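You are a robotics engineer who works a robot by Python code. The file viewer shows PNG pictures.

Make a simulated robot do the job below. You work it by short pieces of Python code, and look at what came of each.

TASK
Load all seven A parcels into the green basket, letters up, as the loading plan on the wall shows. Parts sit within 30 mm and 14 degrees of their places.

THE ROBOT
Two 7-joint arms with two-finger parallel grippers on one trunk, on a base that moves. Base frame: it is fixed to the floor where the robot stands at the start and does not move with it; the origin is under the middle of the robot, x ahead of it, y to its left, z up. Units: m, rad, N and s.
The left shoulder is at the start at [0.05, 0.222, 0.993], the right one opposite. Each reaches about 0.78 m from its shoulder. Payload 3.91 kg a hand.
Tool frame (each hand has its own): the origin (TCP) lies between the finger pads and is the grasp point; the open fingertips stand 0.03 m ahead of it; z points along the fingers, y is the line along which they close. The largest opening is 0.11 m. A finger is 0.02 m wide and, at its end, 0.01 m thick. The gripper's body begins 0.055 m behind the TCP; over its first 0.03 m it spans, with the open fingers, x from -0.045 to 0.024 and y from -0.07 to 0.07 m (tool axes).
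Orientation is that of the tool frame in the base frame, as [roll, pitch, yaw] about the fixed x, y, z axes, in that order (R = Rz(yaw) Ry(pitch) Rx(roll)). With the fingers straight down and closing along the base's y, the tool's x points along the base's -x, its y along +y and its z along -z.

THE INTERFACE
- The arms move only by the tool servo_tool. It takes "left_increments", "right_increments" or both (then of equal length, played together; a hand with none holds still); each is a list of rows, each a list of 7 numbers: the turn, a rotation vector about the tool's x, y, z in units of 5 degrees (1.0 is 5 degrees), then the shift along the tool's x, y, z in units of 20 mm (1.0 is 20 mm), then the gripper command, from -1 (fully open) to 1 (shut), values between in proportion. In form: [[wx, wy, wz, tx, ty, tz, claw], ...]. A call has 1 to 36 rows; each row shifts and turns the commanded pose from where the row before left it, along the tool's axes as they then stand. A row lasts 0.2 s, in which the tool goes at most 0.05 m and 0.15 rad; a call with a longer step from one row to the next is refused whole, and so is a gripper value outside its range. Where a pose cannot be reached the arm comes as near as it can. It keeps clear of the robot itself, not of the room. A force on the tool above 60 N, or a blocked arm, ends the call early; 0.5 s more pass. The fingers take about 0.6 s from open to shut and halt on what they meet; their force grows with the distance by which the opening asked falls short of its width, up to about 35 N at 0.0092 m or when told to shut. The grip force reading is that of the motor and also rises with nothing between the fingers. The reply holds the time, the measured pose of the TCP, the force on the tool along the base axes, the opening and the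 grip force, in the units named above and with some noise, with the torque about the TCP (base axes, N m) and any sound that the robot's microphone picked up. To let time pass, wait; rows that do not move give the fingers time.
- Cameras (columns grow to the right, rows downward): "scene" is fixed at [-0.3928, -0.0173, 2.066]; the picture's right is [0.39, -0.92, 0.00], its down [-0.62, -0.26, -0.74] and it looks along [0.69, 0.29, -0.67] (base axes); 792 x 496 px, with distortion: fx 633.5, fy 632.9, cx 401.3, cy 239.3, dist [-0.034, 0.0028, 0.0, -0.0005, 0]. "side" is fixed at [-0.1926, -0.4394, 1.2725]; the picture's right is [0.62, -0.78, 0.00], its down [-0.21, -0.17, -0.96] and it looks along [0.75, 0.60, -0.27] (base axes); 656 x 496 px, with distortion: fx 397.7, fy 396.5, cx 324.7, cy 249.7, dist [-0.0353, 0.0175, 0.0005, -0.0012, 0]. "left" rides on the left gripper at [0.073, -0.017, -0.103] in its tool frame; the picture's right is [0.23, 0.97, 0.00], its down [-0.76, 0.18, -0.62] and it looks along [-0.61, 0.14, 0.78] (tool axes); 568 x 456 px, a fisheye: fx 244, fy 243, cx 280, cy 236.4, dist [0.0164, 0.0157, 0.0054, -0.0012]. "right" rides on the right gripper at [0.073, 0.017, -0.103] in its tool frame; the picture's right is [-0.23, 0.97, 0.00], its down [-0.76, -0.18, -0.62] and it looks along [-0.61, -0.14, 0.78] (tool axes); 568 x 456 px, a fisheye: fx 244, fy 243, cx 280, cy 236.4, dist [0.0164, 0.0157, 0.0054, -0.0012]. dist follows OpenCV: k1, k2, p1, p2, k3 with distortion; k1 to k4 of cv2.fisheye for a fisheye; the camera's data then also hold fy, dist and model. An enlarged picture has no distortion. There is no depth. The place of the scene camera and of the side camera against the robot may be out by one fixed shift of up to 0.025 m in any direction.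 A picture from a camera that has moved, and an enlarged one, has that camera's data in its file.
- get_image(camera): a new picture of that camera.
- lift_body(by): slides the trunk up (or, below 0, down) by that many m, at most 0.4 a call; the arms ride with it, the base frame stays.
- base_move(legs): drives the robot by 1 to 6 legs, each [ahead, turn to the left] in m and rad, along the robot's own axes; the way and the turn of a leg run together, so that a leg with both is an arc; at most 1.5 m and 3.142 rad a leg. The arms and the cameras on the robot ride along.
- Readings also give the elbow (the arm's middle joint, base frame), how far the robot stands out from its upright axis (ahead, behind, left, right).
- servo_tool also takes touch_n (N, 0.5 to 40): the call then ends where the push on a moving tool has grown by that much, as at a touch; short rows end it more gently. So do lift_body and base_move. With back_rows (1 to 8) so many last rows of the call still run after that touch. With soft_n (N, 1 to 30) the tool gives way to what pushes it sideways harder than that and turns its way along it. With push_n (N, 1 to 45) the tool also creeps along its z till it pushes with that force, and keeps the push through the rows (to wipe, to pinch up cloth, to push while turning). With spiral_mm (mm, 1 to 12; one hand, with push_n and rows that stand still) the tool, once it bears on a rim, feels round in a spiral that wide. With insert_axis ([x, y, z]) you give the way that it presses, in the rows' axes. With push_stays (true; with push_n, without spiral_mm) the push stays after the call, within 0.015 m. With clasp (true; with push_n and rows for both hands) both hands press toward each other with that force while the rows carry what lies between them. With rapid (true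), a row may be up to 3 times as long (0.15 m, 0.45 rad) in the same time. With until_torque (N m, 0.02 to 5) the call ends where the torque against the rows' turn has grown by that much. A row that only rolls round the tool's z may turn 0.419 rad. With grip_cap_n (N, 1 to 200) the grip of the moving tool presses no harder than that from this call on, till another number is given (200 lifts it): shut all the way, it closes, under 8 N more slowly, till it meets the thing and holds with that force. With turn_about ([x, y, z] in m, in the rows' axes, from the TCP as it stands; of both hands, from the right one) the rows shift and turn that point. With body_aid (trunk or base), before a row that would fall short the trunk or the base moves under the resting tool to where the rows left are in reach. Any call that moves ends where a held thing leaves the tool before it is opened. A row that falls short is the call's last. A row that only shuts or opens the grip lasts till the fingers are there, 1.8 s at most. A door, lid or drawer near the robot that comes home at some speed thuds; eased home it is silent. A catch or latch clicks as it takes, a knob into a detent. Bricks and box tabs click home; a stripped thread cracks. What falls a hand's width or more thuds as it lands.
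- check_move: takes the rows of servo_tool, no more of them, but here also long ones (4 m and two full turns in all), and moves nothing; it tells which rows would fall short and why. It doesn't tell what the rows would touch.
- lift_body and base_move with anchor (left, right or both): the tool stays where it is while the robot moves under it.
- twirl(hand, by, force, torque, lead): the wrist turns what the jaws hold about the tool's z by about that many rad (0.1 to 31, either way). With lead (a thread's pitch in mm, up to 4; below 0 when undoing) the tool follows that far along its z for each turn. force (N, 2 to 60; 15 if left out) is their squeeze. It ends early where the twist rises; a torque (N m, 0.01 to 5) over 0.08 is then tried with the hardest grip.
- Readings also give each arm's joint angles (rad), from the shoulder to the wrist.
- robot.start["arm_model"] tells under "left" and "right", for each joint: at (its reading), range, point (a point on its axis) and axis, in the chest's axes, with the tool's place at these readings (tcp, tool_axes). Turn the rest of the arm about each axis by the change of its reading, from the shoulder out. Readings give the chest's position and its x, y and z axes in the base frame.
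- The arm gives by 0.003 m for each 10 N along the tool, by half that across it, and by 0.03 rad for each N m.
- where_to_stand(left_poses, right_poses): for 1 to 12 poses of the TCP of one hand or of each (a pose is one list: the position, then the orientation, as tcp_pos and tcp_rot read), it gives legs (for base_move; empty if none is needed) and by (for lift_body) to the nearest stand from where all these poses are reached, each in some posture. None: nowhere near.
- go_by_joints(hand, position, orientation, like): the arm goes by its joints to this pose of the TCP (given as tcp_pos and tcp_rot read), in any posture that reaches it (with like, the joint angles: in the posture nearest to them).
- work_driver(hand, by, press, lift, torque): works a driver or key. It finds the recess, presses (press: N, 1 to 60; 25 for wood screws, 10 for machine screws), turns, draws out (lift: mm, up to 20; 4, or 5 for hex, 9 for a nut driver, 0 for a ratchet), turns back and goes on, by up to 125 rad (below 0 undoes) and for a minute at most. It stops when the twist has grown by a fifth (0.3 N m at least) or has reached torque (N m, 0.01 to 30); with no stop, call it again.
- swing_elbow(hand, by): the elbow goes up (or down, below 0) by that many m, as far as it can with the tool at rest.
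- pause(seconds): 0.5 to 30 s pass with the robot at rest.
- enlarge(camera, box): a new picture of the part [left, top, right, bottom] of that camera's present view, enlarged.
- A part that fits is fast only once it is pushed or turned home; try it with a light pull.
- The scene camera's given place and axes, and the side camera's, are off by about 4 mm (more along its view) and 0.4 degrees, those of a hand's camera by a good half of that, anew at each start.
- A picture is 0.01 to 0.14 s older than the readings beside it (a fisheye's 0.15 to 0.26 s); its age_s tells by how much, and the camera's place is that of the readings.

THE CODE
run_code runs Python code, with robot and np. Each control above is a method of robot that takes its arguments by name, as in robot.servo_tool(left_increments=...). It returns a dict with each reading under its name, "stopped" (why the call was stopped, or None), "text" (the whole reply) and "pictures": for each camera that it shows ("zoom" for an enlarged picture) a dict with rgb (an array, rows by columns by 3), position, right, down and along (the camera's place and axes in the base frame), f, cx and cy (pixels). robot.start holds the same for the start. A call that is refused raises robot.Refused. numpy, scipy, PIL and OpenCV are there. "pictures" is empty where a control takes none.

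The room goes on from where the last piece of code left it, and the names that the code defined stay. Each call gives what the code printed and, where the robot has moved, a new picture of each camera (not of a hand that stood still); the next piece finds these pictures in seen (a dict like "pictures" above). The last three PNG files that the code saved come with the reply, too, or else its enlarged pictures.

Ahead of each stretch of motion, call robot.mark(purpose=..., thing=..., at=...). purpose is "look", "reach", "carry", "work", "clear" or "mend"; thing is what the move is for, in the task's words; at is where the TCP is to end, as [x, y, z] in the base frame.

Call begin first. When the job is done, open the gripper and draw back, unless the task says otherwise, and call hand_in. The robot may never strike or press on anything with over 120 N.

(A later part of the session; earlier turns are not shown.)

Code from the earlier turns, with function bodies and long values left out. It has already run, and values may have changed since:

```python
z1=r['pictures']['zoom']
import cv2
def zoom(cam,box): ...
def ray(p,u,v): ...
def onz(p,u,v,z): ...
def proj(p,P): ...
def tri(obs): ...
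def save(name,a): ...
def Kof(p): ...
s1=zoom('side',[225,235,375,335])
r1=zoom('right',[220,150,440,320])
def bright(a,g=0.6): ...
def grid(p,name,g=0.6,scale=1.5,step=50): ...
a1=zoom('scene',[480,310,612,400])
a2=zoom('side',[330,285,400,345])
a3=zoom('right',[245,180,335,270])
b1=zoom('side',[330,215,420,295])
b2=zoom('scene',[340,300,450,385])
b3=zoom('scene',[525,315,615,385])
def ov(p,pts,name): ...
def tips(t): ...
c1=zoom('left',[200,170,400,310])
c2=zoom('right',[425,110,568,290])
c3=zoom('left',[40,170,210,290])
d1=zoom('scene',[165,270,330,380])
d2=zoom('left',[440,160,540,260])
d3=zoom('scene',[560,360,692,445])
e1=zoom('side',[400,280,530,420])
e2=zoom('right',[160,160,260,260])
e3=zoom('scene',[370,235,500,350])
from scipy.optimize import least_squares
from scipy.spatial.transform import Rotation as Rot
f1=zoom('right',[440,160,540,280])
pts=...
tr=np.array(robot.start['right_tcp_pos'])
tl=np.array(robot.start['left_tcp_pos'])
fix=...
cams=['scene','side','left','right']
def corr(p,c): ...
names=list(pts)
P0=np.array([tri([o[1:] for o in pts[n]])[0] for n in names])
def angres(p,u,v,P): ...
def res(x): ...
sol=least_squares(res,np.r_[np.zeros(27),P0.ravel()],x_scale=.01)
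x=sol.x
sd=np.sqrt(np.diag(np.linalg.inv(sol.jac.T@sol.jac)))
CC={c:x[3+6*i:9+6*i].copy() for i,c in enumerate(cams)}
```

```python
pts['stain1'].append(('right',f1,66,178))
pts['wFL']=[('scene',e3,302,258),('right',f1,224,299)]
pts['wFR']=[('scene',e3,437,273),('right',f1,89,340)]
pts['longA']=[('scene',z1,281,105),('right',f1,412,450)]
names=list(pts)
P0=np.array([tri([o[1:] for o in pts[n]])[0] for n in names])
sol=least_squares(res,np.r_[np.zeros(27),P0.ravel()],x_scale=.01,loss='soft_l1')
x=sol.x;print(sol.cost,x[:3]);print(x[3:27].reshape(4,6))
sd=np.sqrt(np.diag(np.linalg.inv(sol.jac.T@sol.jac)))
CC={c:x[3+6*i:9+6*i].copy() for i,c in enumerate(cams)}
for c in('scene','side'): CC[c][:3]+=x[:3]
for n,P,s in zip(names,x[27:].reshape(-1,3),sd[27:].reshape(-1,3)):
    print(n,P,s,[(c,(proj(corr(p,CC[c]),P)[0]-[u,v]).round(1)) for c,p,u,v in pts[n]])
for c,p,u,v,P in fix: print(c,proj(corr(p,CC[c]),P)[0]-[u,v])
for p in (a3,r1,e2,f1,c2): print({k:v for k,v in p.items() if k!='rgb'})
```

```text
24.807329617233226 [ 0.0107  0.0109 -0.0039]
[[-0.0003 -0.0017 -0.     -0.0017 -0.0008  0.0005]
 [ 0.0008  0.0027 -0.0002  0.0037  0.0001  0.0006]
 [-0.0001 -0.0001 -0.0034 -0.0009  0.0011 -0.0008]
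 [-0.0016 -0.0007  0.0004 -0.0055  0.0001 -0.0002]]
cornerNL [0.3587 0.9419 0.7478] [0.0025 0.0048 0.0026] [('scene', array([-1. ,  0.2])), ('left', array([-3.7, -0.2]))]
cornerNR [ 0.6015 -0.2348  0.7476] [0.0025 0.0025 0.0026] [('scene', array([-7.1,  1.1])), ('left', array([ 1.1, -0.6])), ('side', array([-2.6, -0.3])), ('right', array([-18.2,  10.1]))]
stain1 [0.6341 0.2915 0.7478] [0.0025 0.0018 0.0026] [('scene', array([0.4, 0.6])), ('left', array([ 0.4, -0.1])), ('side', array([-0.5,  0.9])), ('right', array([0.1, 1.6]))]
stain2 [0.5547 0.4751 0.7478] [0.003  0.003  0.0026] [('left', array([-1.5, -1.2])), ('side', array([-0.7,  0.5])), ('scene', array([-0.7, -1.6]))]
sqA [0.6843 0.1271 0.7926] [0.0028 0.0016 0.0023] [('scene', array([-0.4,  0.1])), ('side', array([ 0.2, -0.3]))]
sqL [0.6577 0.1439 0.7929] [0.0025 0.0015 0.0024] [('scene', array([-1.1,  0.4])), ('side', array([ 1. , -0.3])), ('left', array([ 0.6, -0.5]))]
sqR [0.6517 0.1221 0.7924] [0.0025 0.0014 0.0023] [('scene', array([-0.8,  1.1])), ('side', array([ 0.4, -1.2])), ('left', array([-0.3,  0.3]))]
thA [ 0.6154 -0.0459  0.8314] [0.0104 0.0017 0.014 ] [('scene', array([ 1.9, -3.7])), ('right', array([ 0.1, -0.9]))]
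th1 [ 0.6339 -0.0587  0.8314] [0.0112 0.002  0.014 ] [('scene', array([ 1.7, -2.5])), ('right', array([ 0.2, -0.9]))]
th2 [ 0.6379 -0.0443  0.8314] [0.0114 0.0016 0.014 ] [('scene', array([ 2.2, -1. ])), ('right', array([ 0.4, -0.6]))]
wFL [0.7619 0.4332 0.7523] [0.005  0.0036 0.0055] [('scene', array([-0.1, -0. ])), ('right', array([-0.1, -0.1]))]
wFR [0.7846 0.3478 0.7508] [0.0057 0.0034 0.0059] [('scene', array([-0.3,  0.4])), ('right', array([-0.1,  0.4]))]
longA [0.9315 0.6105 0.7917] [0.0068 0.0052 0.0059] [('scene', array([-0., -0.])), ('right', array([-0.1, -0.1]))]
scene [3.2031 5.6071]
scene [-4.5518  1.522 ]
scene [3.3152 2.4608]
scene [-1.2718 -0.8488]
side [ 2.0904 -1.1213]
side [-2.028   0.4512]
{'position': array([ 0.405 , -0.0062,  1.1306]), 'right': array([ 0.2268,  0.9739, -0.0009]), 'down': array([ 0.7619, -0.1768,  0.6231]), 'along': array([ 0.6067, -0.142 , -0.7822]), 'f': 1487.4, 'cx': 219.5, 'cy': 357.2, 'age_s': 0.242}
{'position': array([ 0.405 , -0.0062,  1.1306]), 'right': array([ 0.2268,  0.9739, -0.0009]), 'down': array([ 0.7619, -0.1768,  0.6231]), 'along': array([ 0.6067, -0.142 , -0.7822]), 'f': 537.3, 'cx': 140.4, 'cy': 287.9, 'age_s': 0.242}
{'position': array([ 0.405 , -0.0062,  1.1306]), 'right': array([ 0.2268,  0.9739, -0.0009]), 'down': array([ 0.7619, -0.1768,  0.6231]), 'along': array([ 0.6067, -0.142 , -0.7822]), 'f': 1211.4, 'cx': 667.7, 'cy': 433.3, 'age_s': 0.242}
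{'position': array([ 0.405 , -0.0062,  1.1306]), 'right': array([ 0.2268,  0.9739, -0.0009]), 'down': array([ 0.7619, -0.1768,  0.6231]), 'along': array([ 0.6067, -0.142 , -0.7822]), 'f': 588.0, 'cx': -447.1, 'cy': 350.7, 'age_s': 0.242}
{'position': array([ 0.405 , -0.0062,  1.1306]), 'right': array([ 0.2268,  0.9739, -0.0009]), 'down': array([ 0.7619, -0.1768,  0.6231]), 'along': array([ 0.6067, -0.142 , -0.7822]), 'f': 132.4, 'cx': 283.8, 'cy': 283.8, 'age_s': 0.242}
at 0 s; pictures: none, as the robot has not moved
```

```python
pts['cornerNR']=[('left',c3,56,198),('side',e1,393,398)]
sol=least_squares(res,np.r_[np.zeros(27),P0.ravel()],x_scale=.01,loss='soft_l1')
x=sol.x;print(sol.cost,x[:3]);print(x[3:27].reshape(4,6))
sd=np.sqrt(np.diag(np.linalg.inv(sol.jac.T@sol.jac)))
CC={c:x[3+6*i:9+6*i].copy() for i,c in enumerate(cams)}
for c in('scene','side'): CC[c][:3]+=x[:3]
for n,P,s in zip(names,x[27:].reshape(-1,3),sd[27:].reshape(-1,3)):
    print(n,P,s,[(c,(proj(corr(p,CC[c]),P)[0]-[u,v]).round(1)) for c,p,u,v in pts[n]])
Pn=x[27:].reshape(-1,3); e=Pn[0]-Pn[1]; print(np.degrees(np.arctan2(-e[0],e[1])),np.linalg.norm(e))
def Z(cam,box):
    p=zoom(cam,box)
    return corr(p,CC[cam]) if cam in('scene','side') else p
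g1=Z('scene',[340,205,470,270])
g2=Z('scene',[480,275,560,370])
g3=Z('scene',[540,240,650,330])
save('g1.png',bright(g1['rgb']));save('g2.png',bright(g2['rgb']));save('g3.png',bright(g3['rgb']))
```

```text
5.61332563679459 [ 0.0088  0.0101 -0.0045]
[[-0.     -0.0008  0.0001 -0.0013 -0.0017 -0.0005]
 [ 0.0005  0.0014 -0.0004  0.0037 -0.0029  0.0019]
 [-0.0006 -0.0004 -0.0017 -0.0017  0.0016 -0.0013]
 [-0.0004 -0.0001 -0.0011 -0.0004  0.0009 -0.0004]]
cornerNL [0.358  0.9402 0.7503] [0.0025 0.0049 0.0026] [('scene', array([-0.8,  0.2])), ('left', array([-2.7, -0. ]))]
cornerNR [ 0.6007 -0.2372  0.7502] [0.0036 0.0024 0.0026] [('left', array([-1.6, -0.5])), ('side', array([-0.1, -0.8]))]
stain1 [0.6326 0.2908 0.7503] [0.0024 0.0019 0.0026] [('scene', array([0.3, 0.2])), ('left', array([ 0.4, -0.1])), ('side', array([-0.8, -0.2])), ('right', array([-1.4,  0.8]))]
stain2 [0.553  0.4739 0.7503] [0.003  0.0031 0.0027] [('left', array([-1.4, -1.5])), ('side', array([-0.6, -0.8])), ('scene', array([-0.5, -1.2]))]
sqA [0.6832 0.1264 0.7942] [0.0028 0.0016 0.0024] [('scene', array([-0.1, -0.2])), ('side', array([-0.,  0.]))]
sqL [0.6566 0.1433 0.7944] [0.0026 0.0015 0.0024] [('scene', array([-0.7,  0. ])), ('side', array([ 0.8, -0.3])), ('left', array([ 0.6, -0.8]))]
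sqR [0.6506 0.1214 0.794 ] [0.0025 0.0014 0.0024] [('scene', array([-0.4,  0.7])), ('side', array([ 0.1, -1.2])), ('left', array([-0.3,  0. ]))]
thA [ 0.63   -0.0463  0.8106] [0.0111 0.0017 0.0149] [('scene', array([-0.5, -0.7])), ('right', array([-0.2, -0.2]))]
th1 [ 0.6495 -0.0598  0.8106] [0.0119 0.0021 0.0149] [('scene', array([ 0.8, -0.5])), ('right', array([ 0.2, -0.4]))]
th2 [ 0.6538 -0.0446  0.8106] [0.0121 0.0017 0.0149] [('scene', array([0.1, 0.2])), ('right', array([ 0.1, -0. ]))]
wFL [0.7594 0.4317 0.7559] [0.0048 0.0036 0.0051] [('scene', array([ 0. , -0.3])), ('right', array([-0.2, -0.5]))]
wFR [0.7813 0.3463 0.7549] [0.0055 0.0034 0.0057] [('scene', array([-0.2,  0.3])), ('right', array([-0.1,  0.4]))]
longA [0.9289 0.6086 0.7951] [0.0065 0.0051 0.0054] [('scene', array([ 0. , -0.1])), ('right', array([-0.1, -0.2]))]
11.6505948524553 1.2021221221853255
at 0 s; pictures: g1.png, g2.png, g3.png
```

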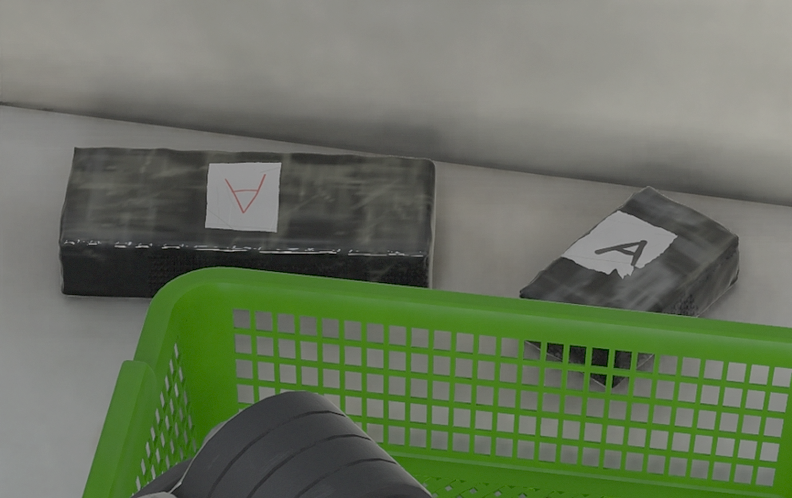

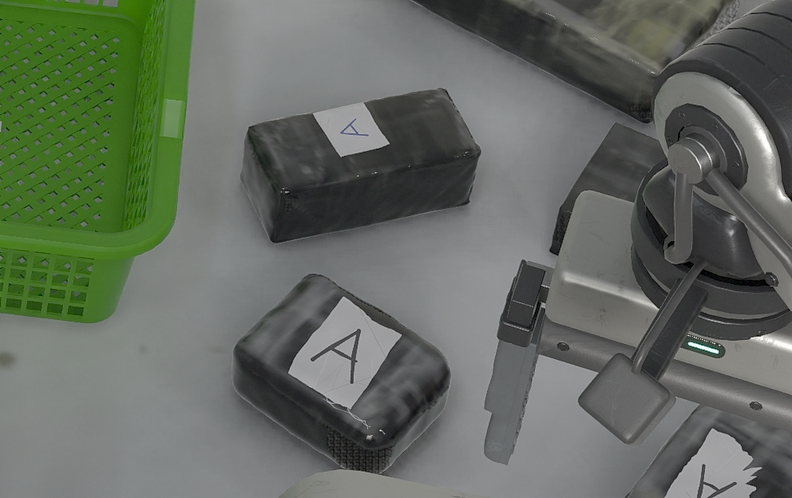

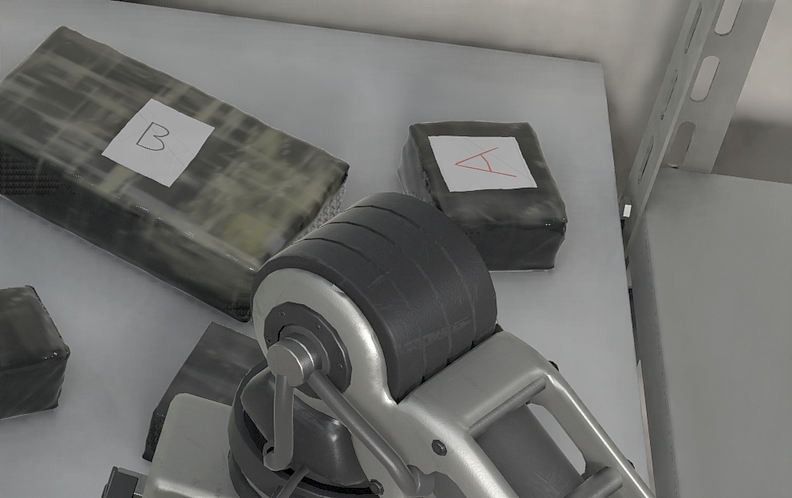

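```python
TZ=.750
def height(p,top,bot):
    B=onz(p,*bot,TZ);o,d=ray(p,*top)
    s=((B-o)[:2]@d[:2])/(d[:2]@d[:2]);return (o+s*d)[2]-TZ
def rect(p,cs,z):
    P=np.array([onz(p,*c,z) for c in cs])[:,:2]
    e1=(P[1]-P[0]+P[2]-P[3])/2;e2=(P[3]-P[0]+P[2]-P[1])/2
    print(' centre',P.mean(0),'e1 %.4f @%.1f  e2 %.4f @%.1f'%(np.linalg.norm(e1),np.degrees(np.arctan2(e1[1],e1[0])),np.linalg.norm(e2),np.degrees(np.arctan2(e2[1],e2[0]))))
    return P
h=height(g1,(59,243),(62,294));print('long',h);rect(g1,[(59,243),(433,255),(436,159),(74,147)],TZ+h)
h=height(g1,(739,237),(738,279));print('narrow',h,height(g1,(519,295),(527,340)));print(onz(g1,519,295,TZ+h),onz(g1,648,186,TZ+h),onz(g1,739,237,TZ+h),onz(g1,611,391,TZ))
rect(g1,[(519,295),(648,186),(739,237),(612,349)],TZ+h)
h=height(g2,(279,192),(274,242));print('slim',h,height(g2,(480,150),(469,203)));rect(g2,[(279,192),(481,150),(445,87),(246,126)],TZ+h)
print('square');rect(g2,[(229,348),(381,454),(457,364),(311,267)],TZ+.042)
h=height(g3,(566,222),(554,268));print('small',h);rect(g3,[(409,124),(529,122),(567,222),(445,226)],TZ+h)
A1=corr(a1,CC['scene']);A3=corr(a3,CC['right'])
h=height(A1,(606,420),(592,474));print('thick',h,height(A3,(386,213),(372,124)),height(A3,(152,192),(155,112)))
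for hh in (.055,.06): rect(A3,[(150,192),(386,213),(345,469),(136,458)],TZ+hh)
E1=corr(e1,CC['side']);R1=corr(r1,CC['right'])
h=height(E1,(325,192),(324,231));print('flat',h,height(E1,(376,160),(373,199)))
print(onz(E1,324,231,TZ),onz(E1,373,199,TZ),onz(g3,212,322,TZ+h),onz(g3,153,412,TZ+h),onz(g3,143,458,TZ),onz(R1,99,355,TZ),onz(R1,292,351,TZ))
h=height(g3,(250,270),(247,322));print('B',h,onz(g3,63,25,TZ+h),onz(g3,349,164,TZ+h),onz(g3,247,322,TZ))
print('table FR',onz(g3,602,62,TZ),'back',onz(g1,0,102,TZ),onz(g1,790,205,TZ))
E3=corr(e3,CC['scene']);S1=corr(s1,CC['side']);F1=corr(f1,CC['right']);C1=corr(c1,CC['left'])
k1=Z('side',[232,250,300,315]);k2=Z('side',[295,255,365,325])
save('k1.png',bright(k1['rgb']));save('k2.png',bright(k2['rgb']))
k3=Z('scene',[345,235,490,342]);save('k3.png',bright(k3['rgb']))
```

```text
long 0.03437504558400617
 centre [0.9499 0.6157] e1 0.1862 @-70.0  e2 0.0740 @20.6
narrow 0.028275355028921867 0.03009439693645688
[0.9427 0.4673 0.7783] [1.0452 0.4365 0.7783] [1.026  0.3811 0.7783] [0.9242 0.4109 0.75  ]
 centre [0.9844 0.4241] e1 0.1067 @-16.7  e2 0.0587 @-108.9
slim 0.03855673104626378 0.04116131700377812
 centre [0.813  0.1591] e1 0.1120 @-52.4  e2 0.0469 @37.5
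square
 centre [0.6661 0.1293] e1 0.0898 @-111.3  e2 0.0695 @-17.9
small 0.0332891828193107
 centre [ 1.0412 -0.0695] e1 0.0637 @-65.2  e2 0.0747 @-156.7
thick 0.03968384303179451 0.04718409182078398 0.04295303895828351
 centre [ 0.6527 -0.0549] e1 0.0616 @71.9  e2 0.0912 @-17.1
 centre [ 0.6489 -0.0542] e1 0.0606 @71.9  e2 0.0898 @-17.1
flat 0.031493056051254076 0.03294275153154591
[ 0.7752 -0.133   0.75  ] [ 0.8484 -0.145   0.75  ] [0.882  0.0405 0.7815] [0.8117 0.0544 0.7815] [0.8095 0.0538 0.75  ] [ 0.7726 -0.1353  0.75  ] [0.8105 0.0533 0.75  ]
B 0.036536097430980075 [1.064  0.1615 0.7865] [ 1.0161 -0.0019  0.7865] [0.9201 0.0252 0.75  ]
table FR [ 1.1916 -0.1161  0.75  ] back [1.007  0.7882 0.75  ] [1.091  0.3734 0.75  ]
at 0 s; pictures: k1.png, k2.png, k3.png
```

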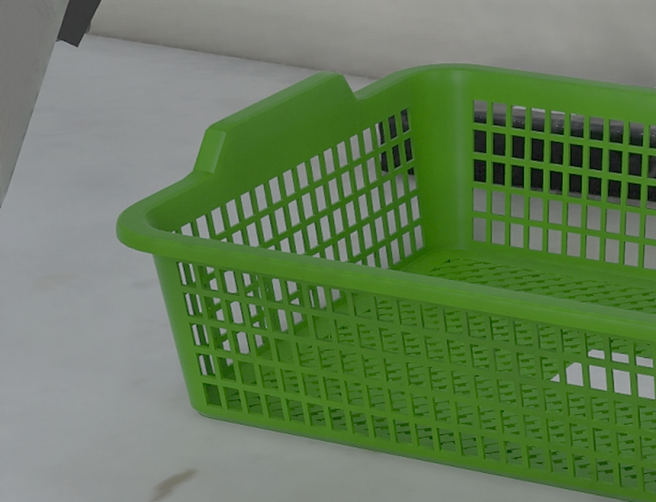

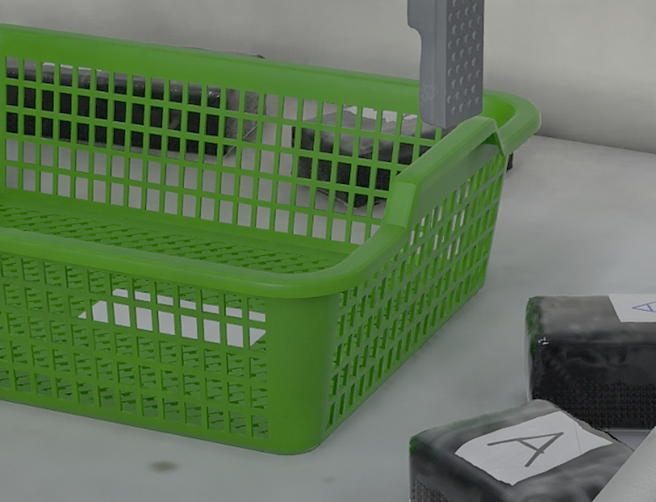

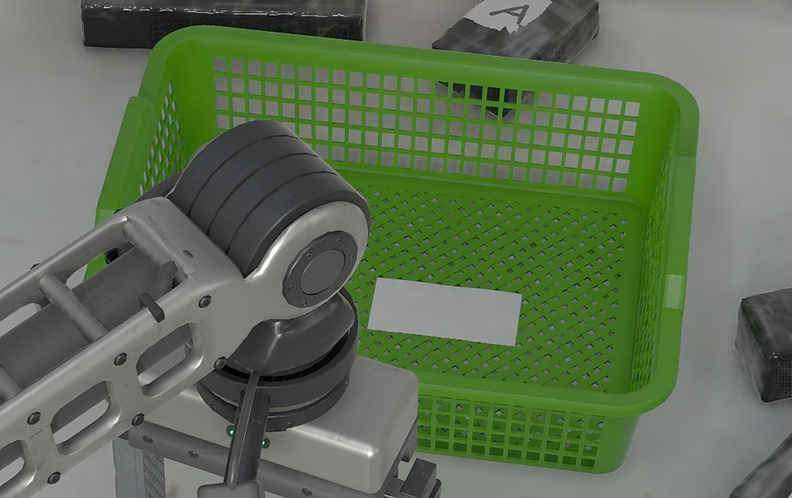

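```python
B={'RNo':[(k3,686,277),(k2,416,184)],'RNi':[(k3,667,274),(k2,396,180)],'RNbo':[(k3,683,310),(k2,407,227)],'RNbi':[(k3,664,308),(k2,384,222)],'RFo':[(k3,696,158),(k2,494,120)],
'LFo':[(k3,131,96),(k1,322,71)],'LFi':[(k3,150,99),(k1,342,74)],'LNo':[(k3,97,208),(k1,207,128)],'LNi':[(k3,116,211),(k1,225,132)],'hole':[(k3,214,57),(k1,474,99)]}
BP={}
for k,v in B.items():
    P,e=tri(v);BP[k]=P;print(k,P,round(e[0],4))
c=(BP['RNo']+BP['RFo']+BP['LFo']+BP['LNo'])/4; e=BP['LFo']+BP['LNo']-BP['RNo']-BP['RFo']
print(c,np.degrees(np.arctan2(-e[0],e[1])))
BC=c[:2].copy();BA=np.arctan2(-e[0],e[1])
def toB(P):
    d=np.array(P)[:2]-BC
    return np.array([d@[np.sin(BA),-np.cos(BA)],d@[np.cos(BA),np.sin(BA)],*P[2:]])  # u right, v far
def frB(u,v,z): return np.array([*(BC+u*np.array([np.sin(BA),-np.cos(BA)])+v*np.array([np.cos(BA),np.sin(BA)])),z])
for k in BP: print(k,toB(BP[k]))
for p,u,v in [(k3,440,457),(k3,595,473),(k1,215,419),(k1,600,493),(k2,0,402),(k2,290,454),(k2,330,441),(k2,478,293),(C1,80,324),(C1,375,321)]: print('base',toB(onz(p,u,v,TZ)))
def ortho(p,z,u0=-.2,u1=.2,v0=-.15,v1=.15,s=2500,g=.6,lines=True):
    U,V=np.meshgrid(np.arange(u0,u1,1/s),np.arange(v1,v0,-1/s))
    P=np.stack([BC[0]+U*np.sin(BA)+V*np.cos(BA),BC[1]-U*np.cos(BA)+V*np.sin(BA),np.full(U.shape,z)],-1)
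    q=proj(p,P.reshape(-1,3)).reshape(*U.shape,2).astype(np.float32)
    a=cv2.remap(bright(p['rgb'],g),q[...,0],q[...,1],cv2.INTER_CUBIC)
    if lines:
        b=a.copy()
        for u in np.arange(np.ceil(u0/.05)*.05,u1,.05):
            X=int(round((u-u0)*s));cv2.line(b,(X,0),(X,a.shape[0]),(255,255,0),1);cv2.putText(a,'%d'%round(u*1000),(X+2,12),0,.4,(255,255,0),1)
        for v in np.arange(np.ceil(v0/.05)*.05,v1,.05):
            Y=int(round((v1-v)*s));cv2.line(b,(0,Y),(a.shape[1],Y),(255,255,0),1);cv2.putText(a,'%d'%round(v*1000),(2,Y-2),0,.4,(255,255,0),1)
        a=cv2.addWeighted(a,.75,b,.25,0)
    return a
save('o1.png',ortho(k3,TZ+.004));save('o2.png',ortho(k3,BP['RNbi'][2]));save('o3.png',ortho(F1,TZ+.004))
```

```text
RNo [0.7378 0.2381 0.8572] 0.0001
RNi [0.7369 0.2485 0.8567] 0.0004
RNbo [0.7277 0.2353 0.8414] 0.0001
RNbi [0.7246 0.2453 0.8421] 0.0001
RFo [0.831  0.2617 0.8566] 0.0006
LFo [0.7496 0.5876 0.8575] 0.0007
LFi [0.7512 0.5759 0.8579] 0.0007
LNo [0.6594 0.5657 0.8564] 0.0001
LNi [0.6605 0.5545 0.8568] 0.0004
hole [0.831  0.5703 0.827 ] 0.0
[0.7444 0.4133 0.8569] 13.74540575309551
RNo [ 0.1686 -0.0481  0.8572]
RNi [ 0.1583 -0.0465  0.8567]
RNbo [ 0.1689 -0.0586  0.8414]
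RNbi [ 0.1584 -0.0592  0.8421]
RFo [0.1678 0.0481 0.8566]
LFo [-0.1681  0.0464  0.8575]
LFi [-0.1564  0.0453  0.8579]
LNo [-0.1682 -0.0464  0.8564]
LNi [-0.1572 -0.0479  0.8568]
hole [-0.1319  0.1214  0.827 ]
base [ 0.0409 -0.1093  0.75  ]
base [ 0.1297 -0.107   0.75  ]
base [-0.1274 -0.108   0.75  ]
base [ 0.0567 -0.1056  0.75  ]
base [-0.0025 -0.11    0.75  ]
base [ 0.1356 -0.1047  0.75  ]
base [ 0.1457 -0.0859  0.75  ]
base [0.1427 0.0963 0.75  ]
base [ 0.1272 -0.1075  0.75  ]
base [-0.1324 -0.1082  0.75  ]
at 0 s; pictures: o1.png, o2.png, o3.png
```

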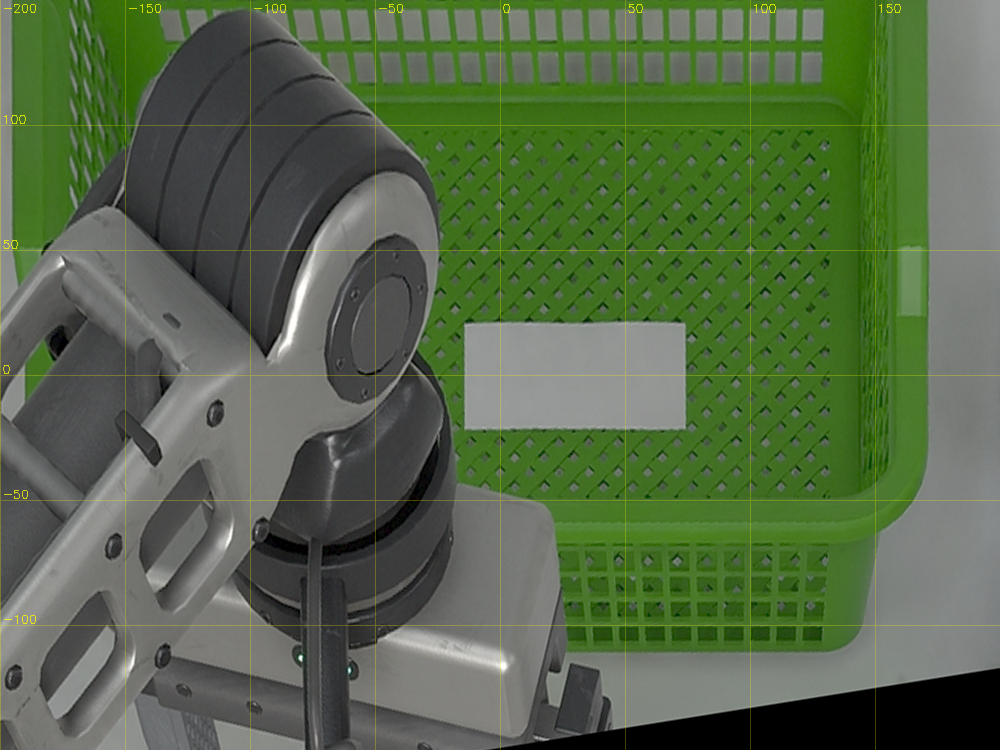

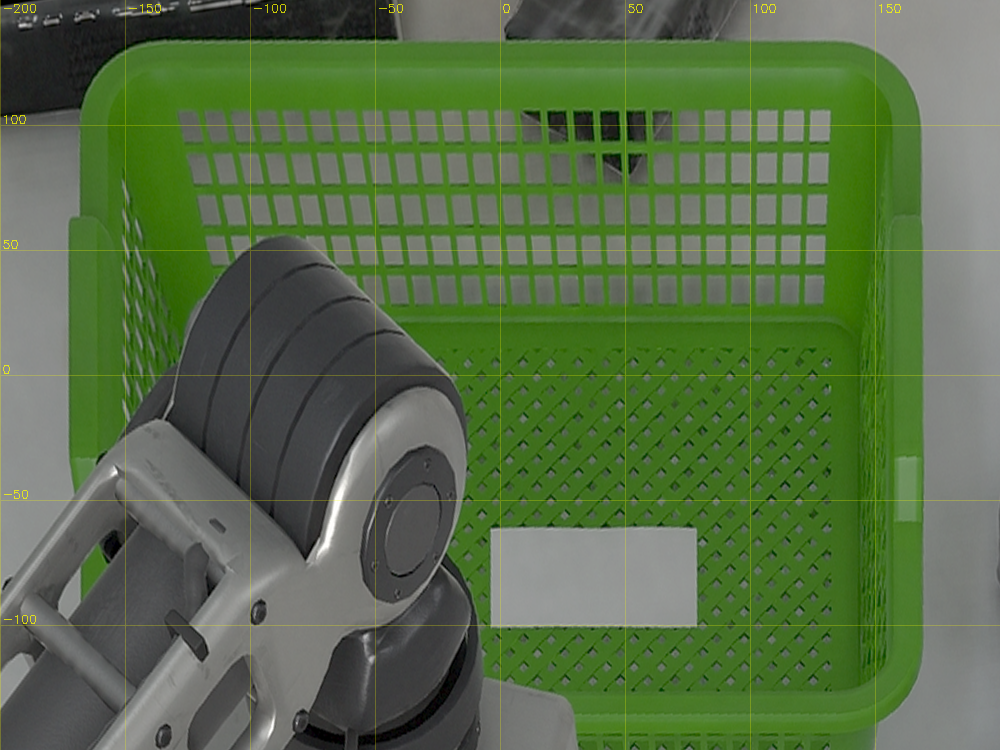

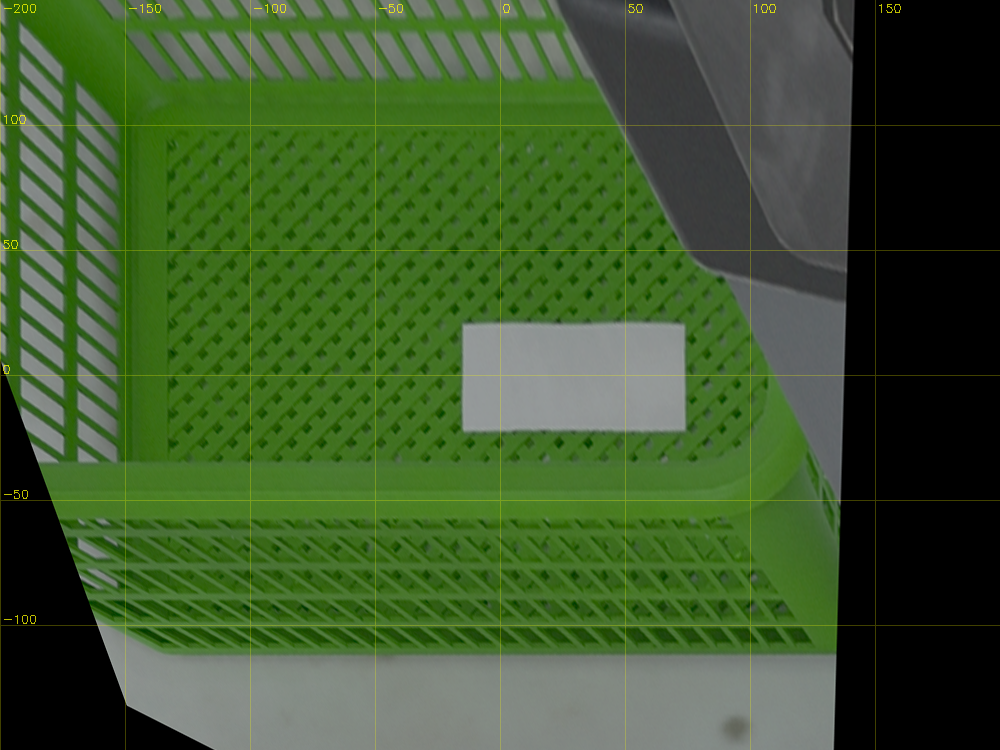

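```python
def pose(P,yaw): return [*map(float,P),np.pi,0,float(np.pi+np.radians(yaw))]
bd=np.degrees(BA)
L=[pose([.95,.616,.80],-69.7),pose(frB(-.04,.06,.80),bd-90),pose([.984,.424,.795],-17.8),pose(frB(-.08,-.065,.80),bd-90)]
Rr=[pose([1.041,-.07,.80],-66),pose(frB(-.089,-.006,.80),bd),pose([.66,-.056,.8],-17.6),pose([.666,.129,.8],-110),pose([.813,.159,.8],-52.4),pose([.829,-.046,.8],-101),pose(frB(-.04,.065,.83),bd-90)]
for kw in (dict(left_poses=L),dict(right_poses=Rr),dict(left_poses=L,right_poses=Rr),dict(right_poses=Rr[:2]),dict(left_poses=L[:2])):
    try: print(robot.where_to_stand(**kw)['text'])
    except Exception as ex: print(ex)
print('dustpan',onz(C1,47,25,.02),onz(C1,127,85,.03),onz(R1,224,25,.02))
m1=zoom('left',[90,0,320,110]);save('m1.png',bright(m1['rgb']))
m2=zoom('side',[0,280,330,496]);save('m2.png',bright(m2['rgb']))
print('wheels',onz(c2,238,120,.05),onz(c2,308,95,.05))
```

```text
legs: [[0.0, 0.644], [0.375, 0.0], [0.0, -1.691]]
by: 0.0
legs: None
by: None
legs: None
by: None
legs: [[0.0, 0.464], [0.3354, 0.0], [0.0, 0.583]]
by: 0.0
legs: [[0.0, 0.644], [0.375, 0.0], [0.0, -1.168]]
by: 0.0
dustpan [0.68   0.0806 0.02  ] [0.7522 0.2328 0.03  ] [0.6782 0.0912 0.02  ]
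wheels [ 0.1166 -0.1873  0.05  ] [0.1215 0.1801 0.05  ]
at 0 s; pictures: scene, side, m1.png, m2.png
```

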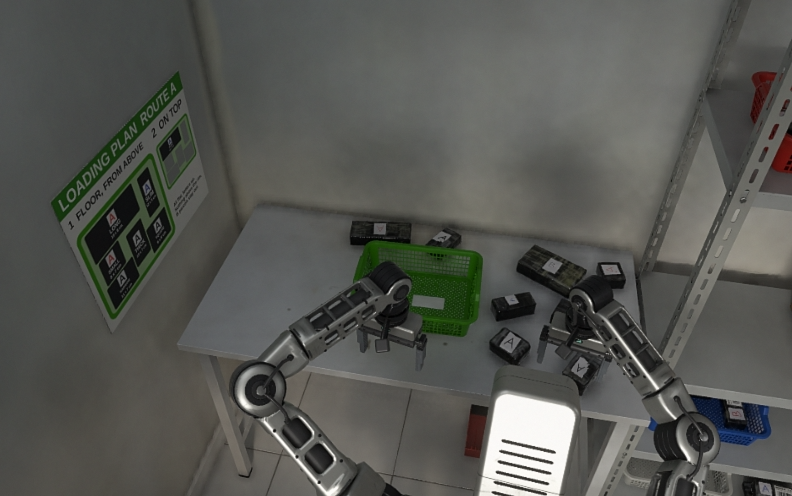

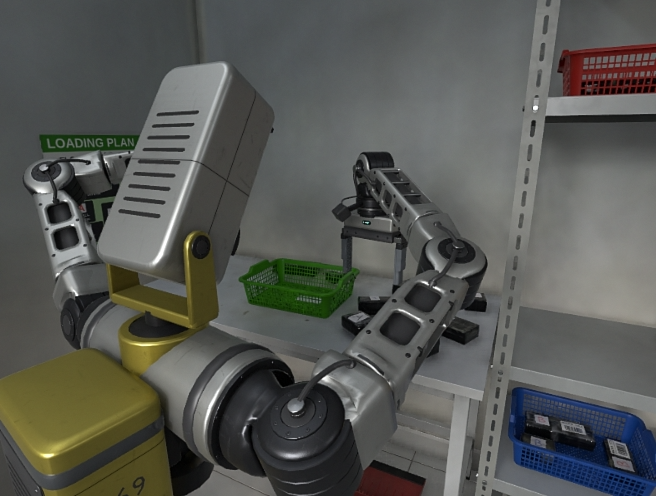

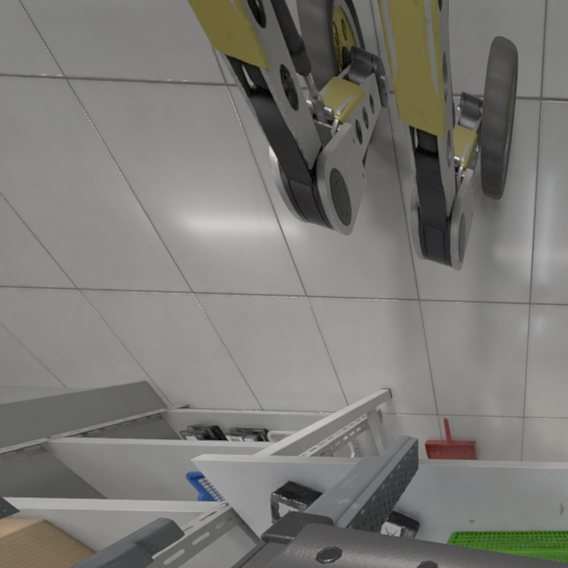

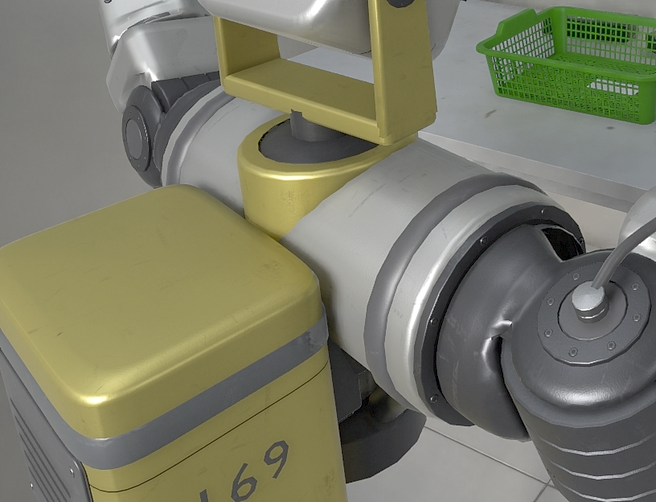

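```python
print('kneeR',tri([(m1,330,229),(c2,238,120)]),'kneeL',tri([(m1,438,266),(c2,308,95)]))
print('wheelL',onz(m1,492,198,.12),onz(m1,503,38,.12))
M2=corr(m2,CC['side'])
for uv in[(425,435),(412,410)]:
    o,d=ray(M2,*uv);s=-(o[:2]@d[:2])/(d[:2]@d[:2]);P=o+s*d;print('waist',P,np.hypot(*P[:2]))
tn=np.array([np.cos(np.radians(11.65)),np.sin(np.radians(11.65))]);tedge=tn@[.6007,-.2372]
def endof(legs,x=0,y=0,h=0):
    for a,t in legs:
        if abs(t)<1e-6: x+=a*np.cos(h);y+=a*np.sin(h)
        else: x+=a/t*(np.sin(h+t)-np.sin(h));y+=a/t*(np.cos(h)-np.cos(h+t))
        h+=t
    return np.array([x,y,h])
import time
t0=time.time()
for y in (0.075,.15,.225,.3,.375,.45):
  for X in (.9,.97):
    r=robot.where_to_stand(left_poses=[pose([X,y+.222,.85],0)],right_poses=[pose([X,y-.222,.85],0)])
    if r['legs'] is None: print(y,X,None)
    else:
        e=endof(r['legs']);print(y,X,e,tedge-tn@e[:2],r['by'])
print(time.time()-t0)
```

```text
kneeR (array([ 0.2019, -0.1343,  0.3494]), [np.float64(0.0057683580056417895), np.float64(0.005768358005641769)]) kneeL (array([0.2149, 0.119 , 0.4049]), [np.float64(0.00024459431110239265), np.float64(0.00024459431110244025)])
wheelL [0.0286 0.1888 0.12  ] [-0.1889  0.1736  0.12  ]
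waist [ 0.0619 -0.039   0.8312] 0.07316549649446605
waist [ 0.0566 -0.0346  0.8533] 0.06636285045424974
0.075 0.9 [0.3    0.0747 0.    ] 0.23148245841951953 0.0
0.075 0.97 None
0.15 0.9 [0.2999 0.1501 0.    ] 0.2163573590418869 0.0
0.15 0.97 None
0.225 0.9 [0.3749 0.2252 0.262 ] 0.12782137535826288 0.0
0.225 0.97 None
0.3 0.9 [0.3749 0.2252 0.262 ] 0.12782137535826288 0.0
0.3 0.97 None
0.375 0.9 [0.3749 0.2252 0.262 ] 0.12782137535826288 0.0
0.375 0.97 None
0.45 0.9 [0.2999 0.45   0.    ] 0.15583893184750391 0.0
0.45 0.97 None
4.956521034240723
at 0 s; pictures: scene, side
```

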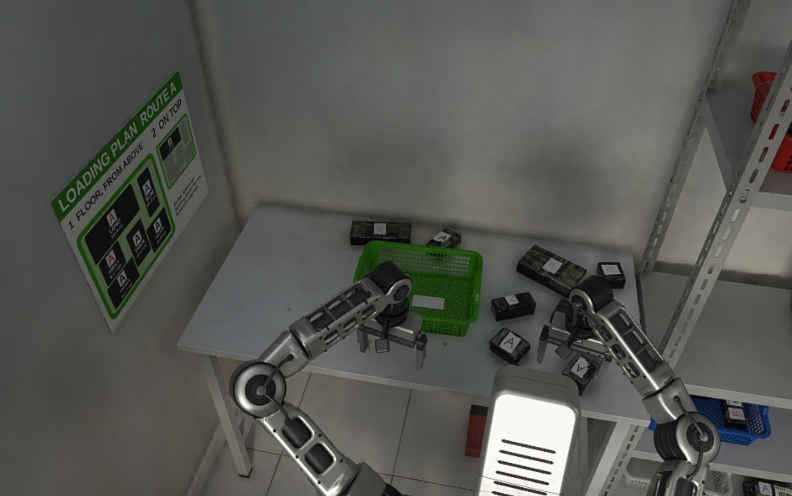

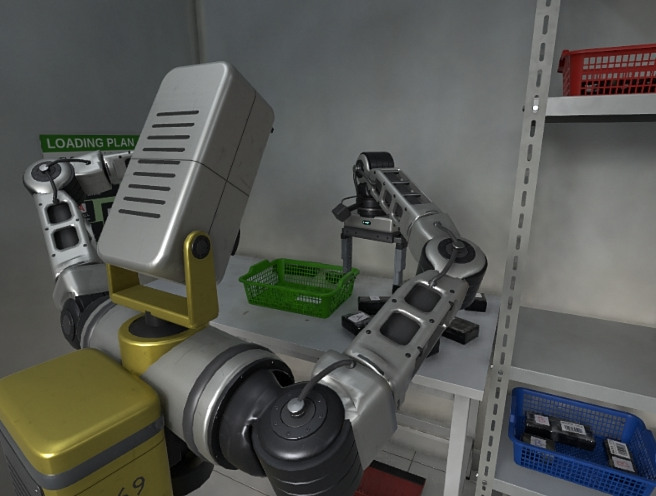

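```python
AM=robot.start['arm_model']
def Rz(a): return Rot.from_euler('z',a,degrees=True).as_matrix()
R0=np.diag([-1.,1,-1])
def Rdown(yaw,tilt=0): return Rz(yaw)@R0@Rot.from_euler('y',tilt,degrees=True).as_matrix()
def rod(a,t):
    a=a/np.linalg.norm(a);K=np.array([[0,-a[2],a[1]],[a[2],0,-a[0]],[-a[1],a[0],0]]);return np.eye(3)+np.sin(t)*K+(1-np.cos(t))*K@K
AMn={h:{k:np.array(v) for k,v in AM[h].items()} for h in AM}
def fk(h,q):
    m=AMn[h];R=np.eye(3);t=np.zeros(3);ps=[];ax=[]
    for i in range(7):
        p=m['point'][i];a=m['axis'][i];ps.append(R@p+t);ax.append(R@a)
        Ri=rod(a,q[i]-m['at'][i]);t=R@(p-Ri@p)+t;R=R@Ri
    return R@m['tcp']+t,R@m['tool_axes'].T,np.array(ps),np.array(ax)
def ik(h,P,R,base,q0,cz=.9936,it=80):
    Rb=Rz(base[2]);Pl=Rb.T@(np.array(P)-[base[0],base[1],cz]);Rl=Rb.T@R
    lo,hi=AMn[h]['range'].T;q=np.array(q0,float)
    for k in range(it):
        p,r,ps,ax=fk(h,q);e=np.r_[Pl-p,.3*Rot.from_matrix(Rl@r.T).as_rotvec()]
        J=np.vstack([np.cross(ax,p-ps).T,.3*ax.T]);Jp=J.T@np.linalg.inv(J@J.T+1e-4*np.eye(6))
        g=np.exp(-(q-lo)/.25)-np.exp(-(hi-q)/.25)
        dq=Jp@e+(np.eye(7)-Jp@J)@g*(.2 if k<it-8 else 0)
        q=np.clip(q+dq/max(1,np.abs(dq).max()/.3),lo,hi)
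    p,r,ps,ax=fk(h,q)
    return q,np.linalg.norm(e),np.minimum(q-lo,hi-q).min(),Rb@ps[3]+[base[0],base[1],cz]
def trial(h,base,seq,q0=None,cz=.9936):
    q=AMn[h]['at'] if q0 is None else q0
    for n,P,yaw in seq:
        q,e,m,el=ik(h,P,Rdown(yaw),base,q,cz);print('%-10s'%n,q.round(2),'err %.4f marg %.2f'%(e,m),el.round(2))
def stand(y,cl): return (tedge-cl-tn[1]*y)/tn[0],y
for y,hd in[(.26,-15)]:
    b=(*stand(y,.16),hd);print(b)
    trial('left',b,[('mid',[.8,.5,.95],-40),('long',[.95,.616,.80],-69.7),('up',[.95,.616,.91],-69.7),('pl',frB(-.04,.06,.80),bd-90),('narrow',[.984,.424,.795],-17.8),('up',[.984,.424,.91],-17.8),('plup',frB(-.08,-.065,.91),bd-90),('pl',frB(-.08,-.065,.80),bd-90)])
for y,hd in[(.26,38)]:
    b=(*stand(y,.16),hd);print(b)
    trial('right',b,[('mid',[.85,.2,.95],-20),('small',[1.041,-.07,.80],-66),('up',[1.041,-.07,.88],-66),('mid',[.85,.2,.95],-20),('pl',frB(-.089,-.006,.80),bd),('mid',[.8,.15,.92],-10),('thickup',[.66,-.056,.9],-17.6),('thick',[.66,-.056,.8],-17.6),('mid',[.8,.15,.92],-10),('pl',frB(.011,-.03,.8),bd),('slim',[.813,.159,.8],-52.4),('pl',frB(.1,.045,.81),bd),('flat',[.829,-.046,.8],-101),('pl',frB(-.04,.065,.83),bd-90)])
    trial('left',b,[('mid',[.6,.4,.95],-60),('squp',[.666,.129,.91],-110),('sq',[.666,.129,.8],-110),('pl',frB(.095,-.06,.8),bd-90)])
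print(robot.check_move(left_increments=[[0,0,1,-1,0,1,-1]]*3))
```

```text
(np.float64(0.33482181971464514), 0.26, -15)
mid        [-0.36  2.12  0.52  1.83  2.09 -1.54  0.05] err 0.0000 marg 0.45 [0.58 0.68 1.14]
long       [-1.05  2.29  0.46  1.01  2.27 -1.22 -1.13] err 0.0000 marg 0.10 [0.68 0.63 1.08]
up         [-0.9   2.29  0.58  0.92  2.18 -1.5  -1.12] err 0.0000 marg 0.25 [0.66 0.63 1.11]
pl         [-0.71  2.14  0.47  1.99  1.86 -1.12 -0.39] err 0.0000 marg 0.43 [0.62 0.67 1.11]
narrow     [-1.15  2.57  0.69  0.92  2.27 -1.24  0.11] err 0.0610 marg 0.00 [0.71 0.55 1.08]
up         [-1.14  2.57  0.94  0.81  2.11 -1.56  0.12] err 0.0307 marg 0.00 [0.71 0.54 1.09]
plup       [ 0.04  1.87  0.33  2.41  2.04 -1.58 -0.18] err 0.0000 marg 0.10 [0.53 0.73 1.09]
pl         [-0.2   1.85  0.08  2.5   1.64 -1.28 -0.11] err 0.0000 marg 0.01 [0.55 0.73 1.07]
(np.float64(0.33482181971464514), 0.26, 38)
mid        [ 2.28  1.29 -1.89  1.88 -1.28  1.85 -1.53] err 0.0000 marg 0.15 [ 0.75 -0.06  1.05]
small      [ 1.66  1.36 -1.73  0.73 -1.51  1.54 -1.96] err 0.0000 marg 0.47 [ 0.75 -0.06  1.  ]
up         [ 1.94  1.31 -1.78  0.66 -1.63  1.73 -1.99] err 0.0000 marg 0.27 [ 0.76 -0.05  1.02]
mid        [ 2.29  1.29 -1.91  1.88 -1.28  1.85 -1.53] err 0.0000 marg 0.16 [ 0.75 -0.06  1.06]
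pl         [ 1.76  0.35 -1.83  1.61 -1.4   1.38 -1.5 ] err 0.0000 marg 0.63 [0.79 0.22 1.04]
mid        [ 1.96  1.55 -1.52  2.15 -1.31  1.93 -1.66] err 0.0000 marg 0.08 [ 0.71 -0.1   1.  ]
thickup    [ 1.68  2.57 -1.14  2.41 -1.26  1.96 -2.33] err 0.0163 marg 0.00 [ 0.43 -0.17  0.98]
thick      [ 1.17  2.57 -1.56  2.49 -1.47  1.19 -2.42] err 0.0626 marg 0.00 [ 0.45 -0.16  1.09]
mid        [ 1.21  1.54 -0.76  2.15 -1.32  1.95 -1.65] err 0.0000 marg 0.06 [ 0.71 -0.1   1.  ]
pl         [ 1.72  0.7  -1.76  2.01 -1.5   1.44 -1.42] err 0.0000 marg 0.50 [0.81 0.12 1.03]
slim       [ 1.56  1.59 -1.57  2.18 -1.58  1.56 -0.96] err 0.0000 marg 0.33 [ 0.71 -0.11  0.99]
pl         [ 1.75  0.98 -1.78  1.92 -1.49  1.49 -1.79] err 0.0000 marg 0.52 [0.8  0.04 1.02]
flat       [ 1.2   2.11 -1.39  1.97 -1.45  1.36 -0.85] err 0.0000 marg 0.45 [ 0.57 -0.17  1.05]
pl         [ 1.77  0.5  -1.78  1.5  -1.39  1.47 -0.17] err 0.0000 marg 0.53 [0.8  0.18 1.04]
mid        [-0.95  2.57  1.49  1.91  2.16 -1.4  -0.04] err 0.1752 marg 0.00 [0.32 0.71 1.14]
squp       [-0.83  2.57  1.54  1.9   2.15 -1.05 -0.41] err 0.4880 marg 0.00 [0.3  0.7  1.17]
sq         [-1.15  2.57  1.45  2.04  1.68 -1.13 -0.02] err 0.5342 marg 0.00 [0.34 0.73 1.1 ]
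pl         [-1.15  2.57  1.34  1.84  1.79 -1.18 -0.05] err 0.3804 marg 0.00 [0.34 0.73 1.1 ]
{'stopped': None, 'text': 'every row is in reach', 'every row is in reach': '', 'pictures': {}}
at 0 s; pictures: scene, side
```

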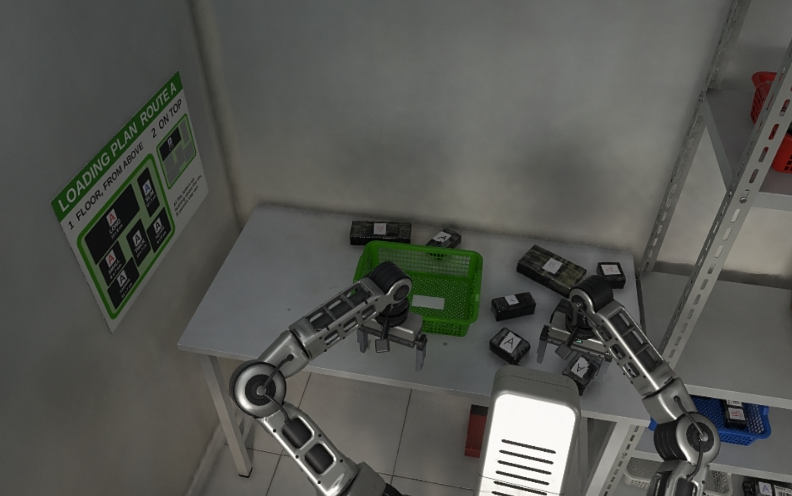

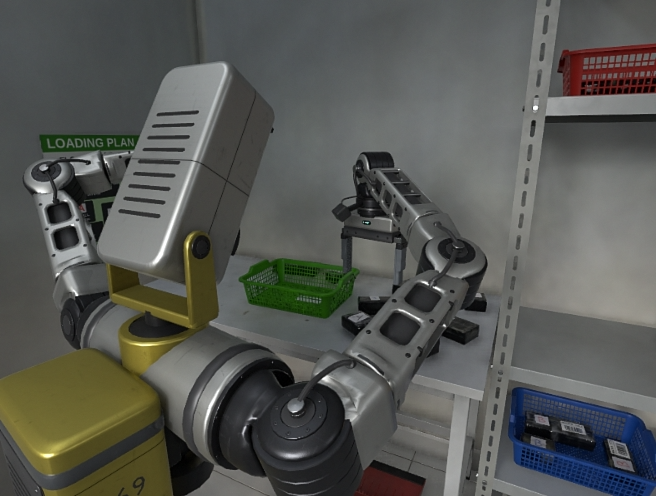

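```python
QL=np.array([1.7,1.0,1.75,1.2,1.45,-1.5,0]);QR=np.array([1.7,1.0,-1.75,1.5,-1.45,1.5,-1.8])
SL=[('long',[.95,.616,.795],-69.7),('up',[.95,.616,.91],-69.7),('pl',frB(-.04,.06,.80),bd-90),('narrow',[.984,.424,.79],-17.8),('up',[.984,.424,.91],-17.8),('plup',frB(-.08,-.065,.91),bd-90),('pl',frB(-.08,-.065,.80),bd-90)]
SR1=[('thickup',[.66,-.056,.9],-17.6),('thick',[.66,-.056,.8],-17.6),('plup',frB(.011,-.03,.92),bd),('pl',frB(.011,-.03,.8),bd),('sq',[.666,.129,.8],-110),('squp',[.666,.129,.92],-110),('pl',frB(.095,-.06,.8),bd-90)]
SR2=[('small',[1.041,-.07,.795],-66),('up',[1.035,-.07,.86],-66),('pl',frB(-.089,-.006,.80),bd),('slim',[.813,.159,.8],-52.4),('pl',frB(.1,.045,.81),bd),('flat',[.829,-.046,.8],-101),('pl',frB(-.04,.065,.83),bd-90)]
def score(h,b,S):
    out=[]
    for n,P,yaw in S:
        q,e,m,el=ik(h,P,Rdown(yaw),b,QL if h=='left' else QR,it=35);out.append(m if e<.002 else -e)
    i=int(np.argmin(out));return round(out[i],2),S[i][0]
for y in(.22,.26,.30):
    for hd in(-15,-10,-5,0):
        b=(*stand(y,.155),hd);print(np.round(b,3),score('left',b,SL),score('right',b,SR1))
    for hd in(25,32,40,48):
        b=(*stand(y,.155),hd);print(np.round(b,3),score('right',b,SR2),score('right',b,SR1))
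```

```text
[  0.348   0.22  -15.   ] (np.float64(-0.3), 'narrow') (np.float64(-0.14), 'plup')
[  0.348   0.22  -10.   ] (np.float64(-0.33), 'narrow') (np.float64(-0.09), 'plup')
[ 0.348  0.22  -5.   ] (np.float64(-0.35), 'narrow') (np.float64(-0.03), 'plup')
[0.348 0.22  0.   ] (np.float64(-0.34), 'narrow') (np.float64(0.06), 'plup')
[ 0.348  0.22  25.   ] (np.float64(0.29), 'pl') (np.float64(-0.03), 'thick')
[ 0.348  0.22  32.   ] (np.float64(0.34), 'up') (np.float64(-0.07), 'sq')
[ 0.348  0.22  40.   ] (np.float64(0.27), 'up') (np.float64(-0.12), 'sq')
[ 0.348  0.22  48.   ] (np.float64(0.19), 'flat') (np.float64(-0.16), 'sq')
[  0.34   0.26 -15.  ] (np.float64(-0.32), 'narrow') (np.float64(-0.07), 'plup')
[  0.34   0.26 -10.  ] (np.float64(-0.34), 'narrow') (np.float64(-0.01), 'plup')
[ 0.34  0.26 -5.  ] (np.float64(-0.35), 'narrow') (np.float64(0.1), 'plup')
[0.34 0.26 0.  ] (np.float64(-0.35), 'pl') (np.float64(0.21), 'plup')
[ 0.34  0.26 25.  ] (np.float64(0.36), 'up') (np.float64(-0.04), 'sq')
[ 0.34  0.26 32.  ] (np.float64(0.34), 'up') (np.float64(-0.08), 'sq')
[ 0.34  0.26 40.  ] (np.float64(0.28), 'up') (np.float64(-0.12), 'sq')
[ 0.34  0.26 48.  ] (np.float64(0.16), 'flat') (np.float64(-0.2), 'thick')
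[  0.332   0.3   -15.   ] (np.float64(-0.34), 'narrow') (np.float64(0.01), 'plup')
[  0.332   0.3   -10.   ] (np.float64(-0.35), 'narrow') (np.float64(0.13), 'plup')
[ 0.332  0.3   -5.   ] (np.float64(-0.35), 'pl') (np.float64(0.24), 'plup')
[0.332 0.3   0.   ] (np.float64(-0.41), 'pl') (np.float64(0.18), 'thickup')
[ 0.332  0.3   25.   ] (np.float64(-0.02), 'small') (np.float64(-0.04), 'sq')
[ 0.332  0.3   32.   ] (np.float64(0.11), 'small') (np.float64(-0.07), 'sq')
[ 0.332  0.3   40.   ] (np.float64(0.3), 'up') (np.float64(-0.11), 'thick')
[ 0.332  0.3   48.   ] (np.float64(0.15), 'flat') (np.float64(-0.23), 'thick')
at 0 s; pictures: none, as the robot has not moved
```

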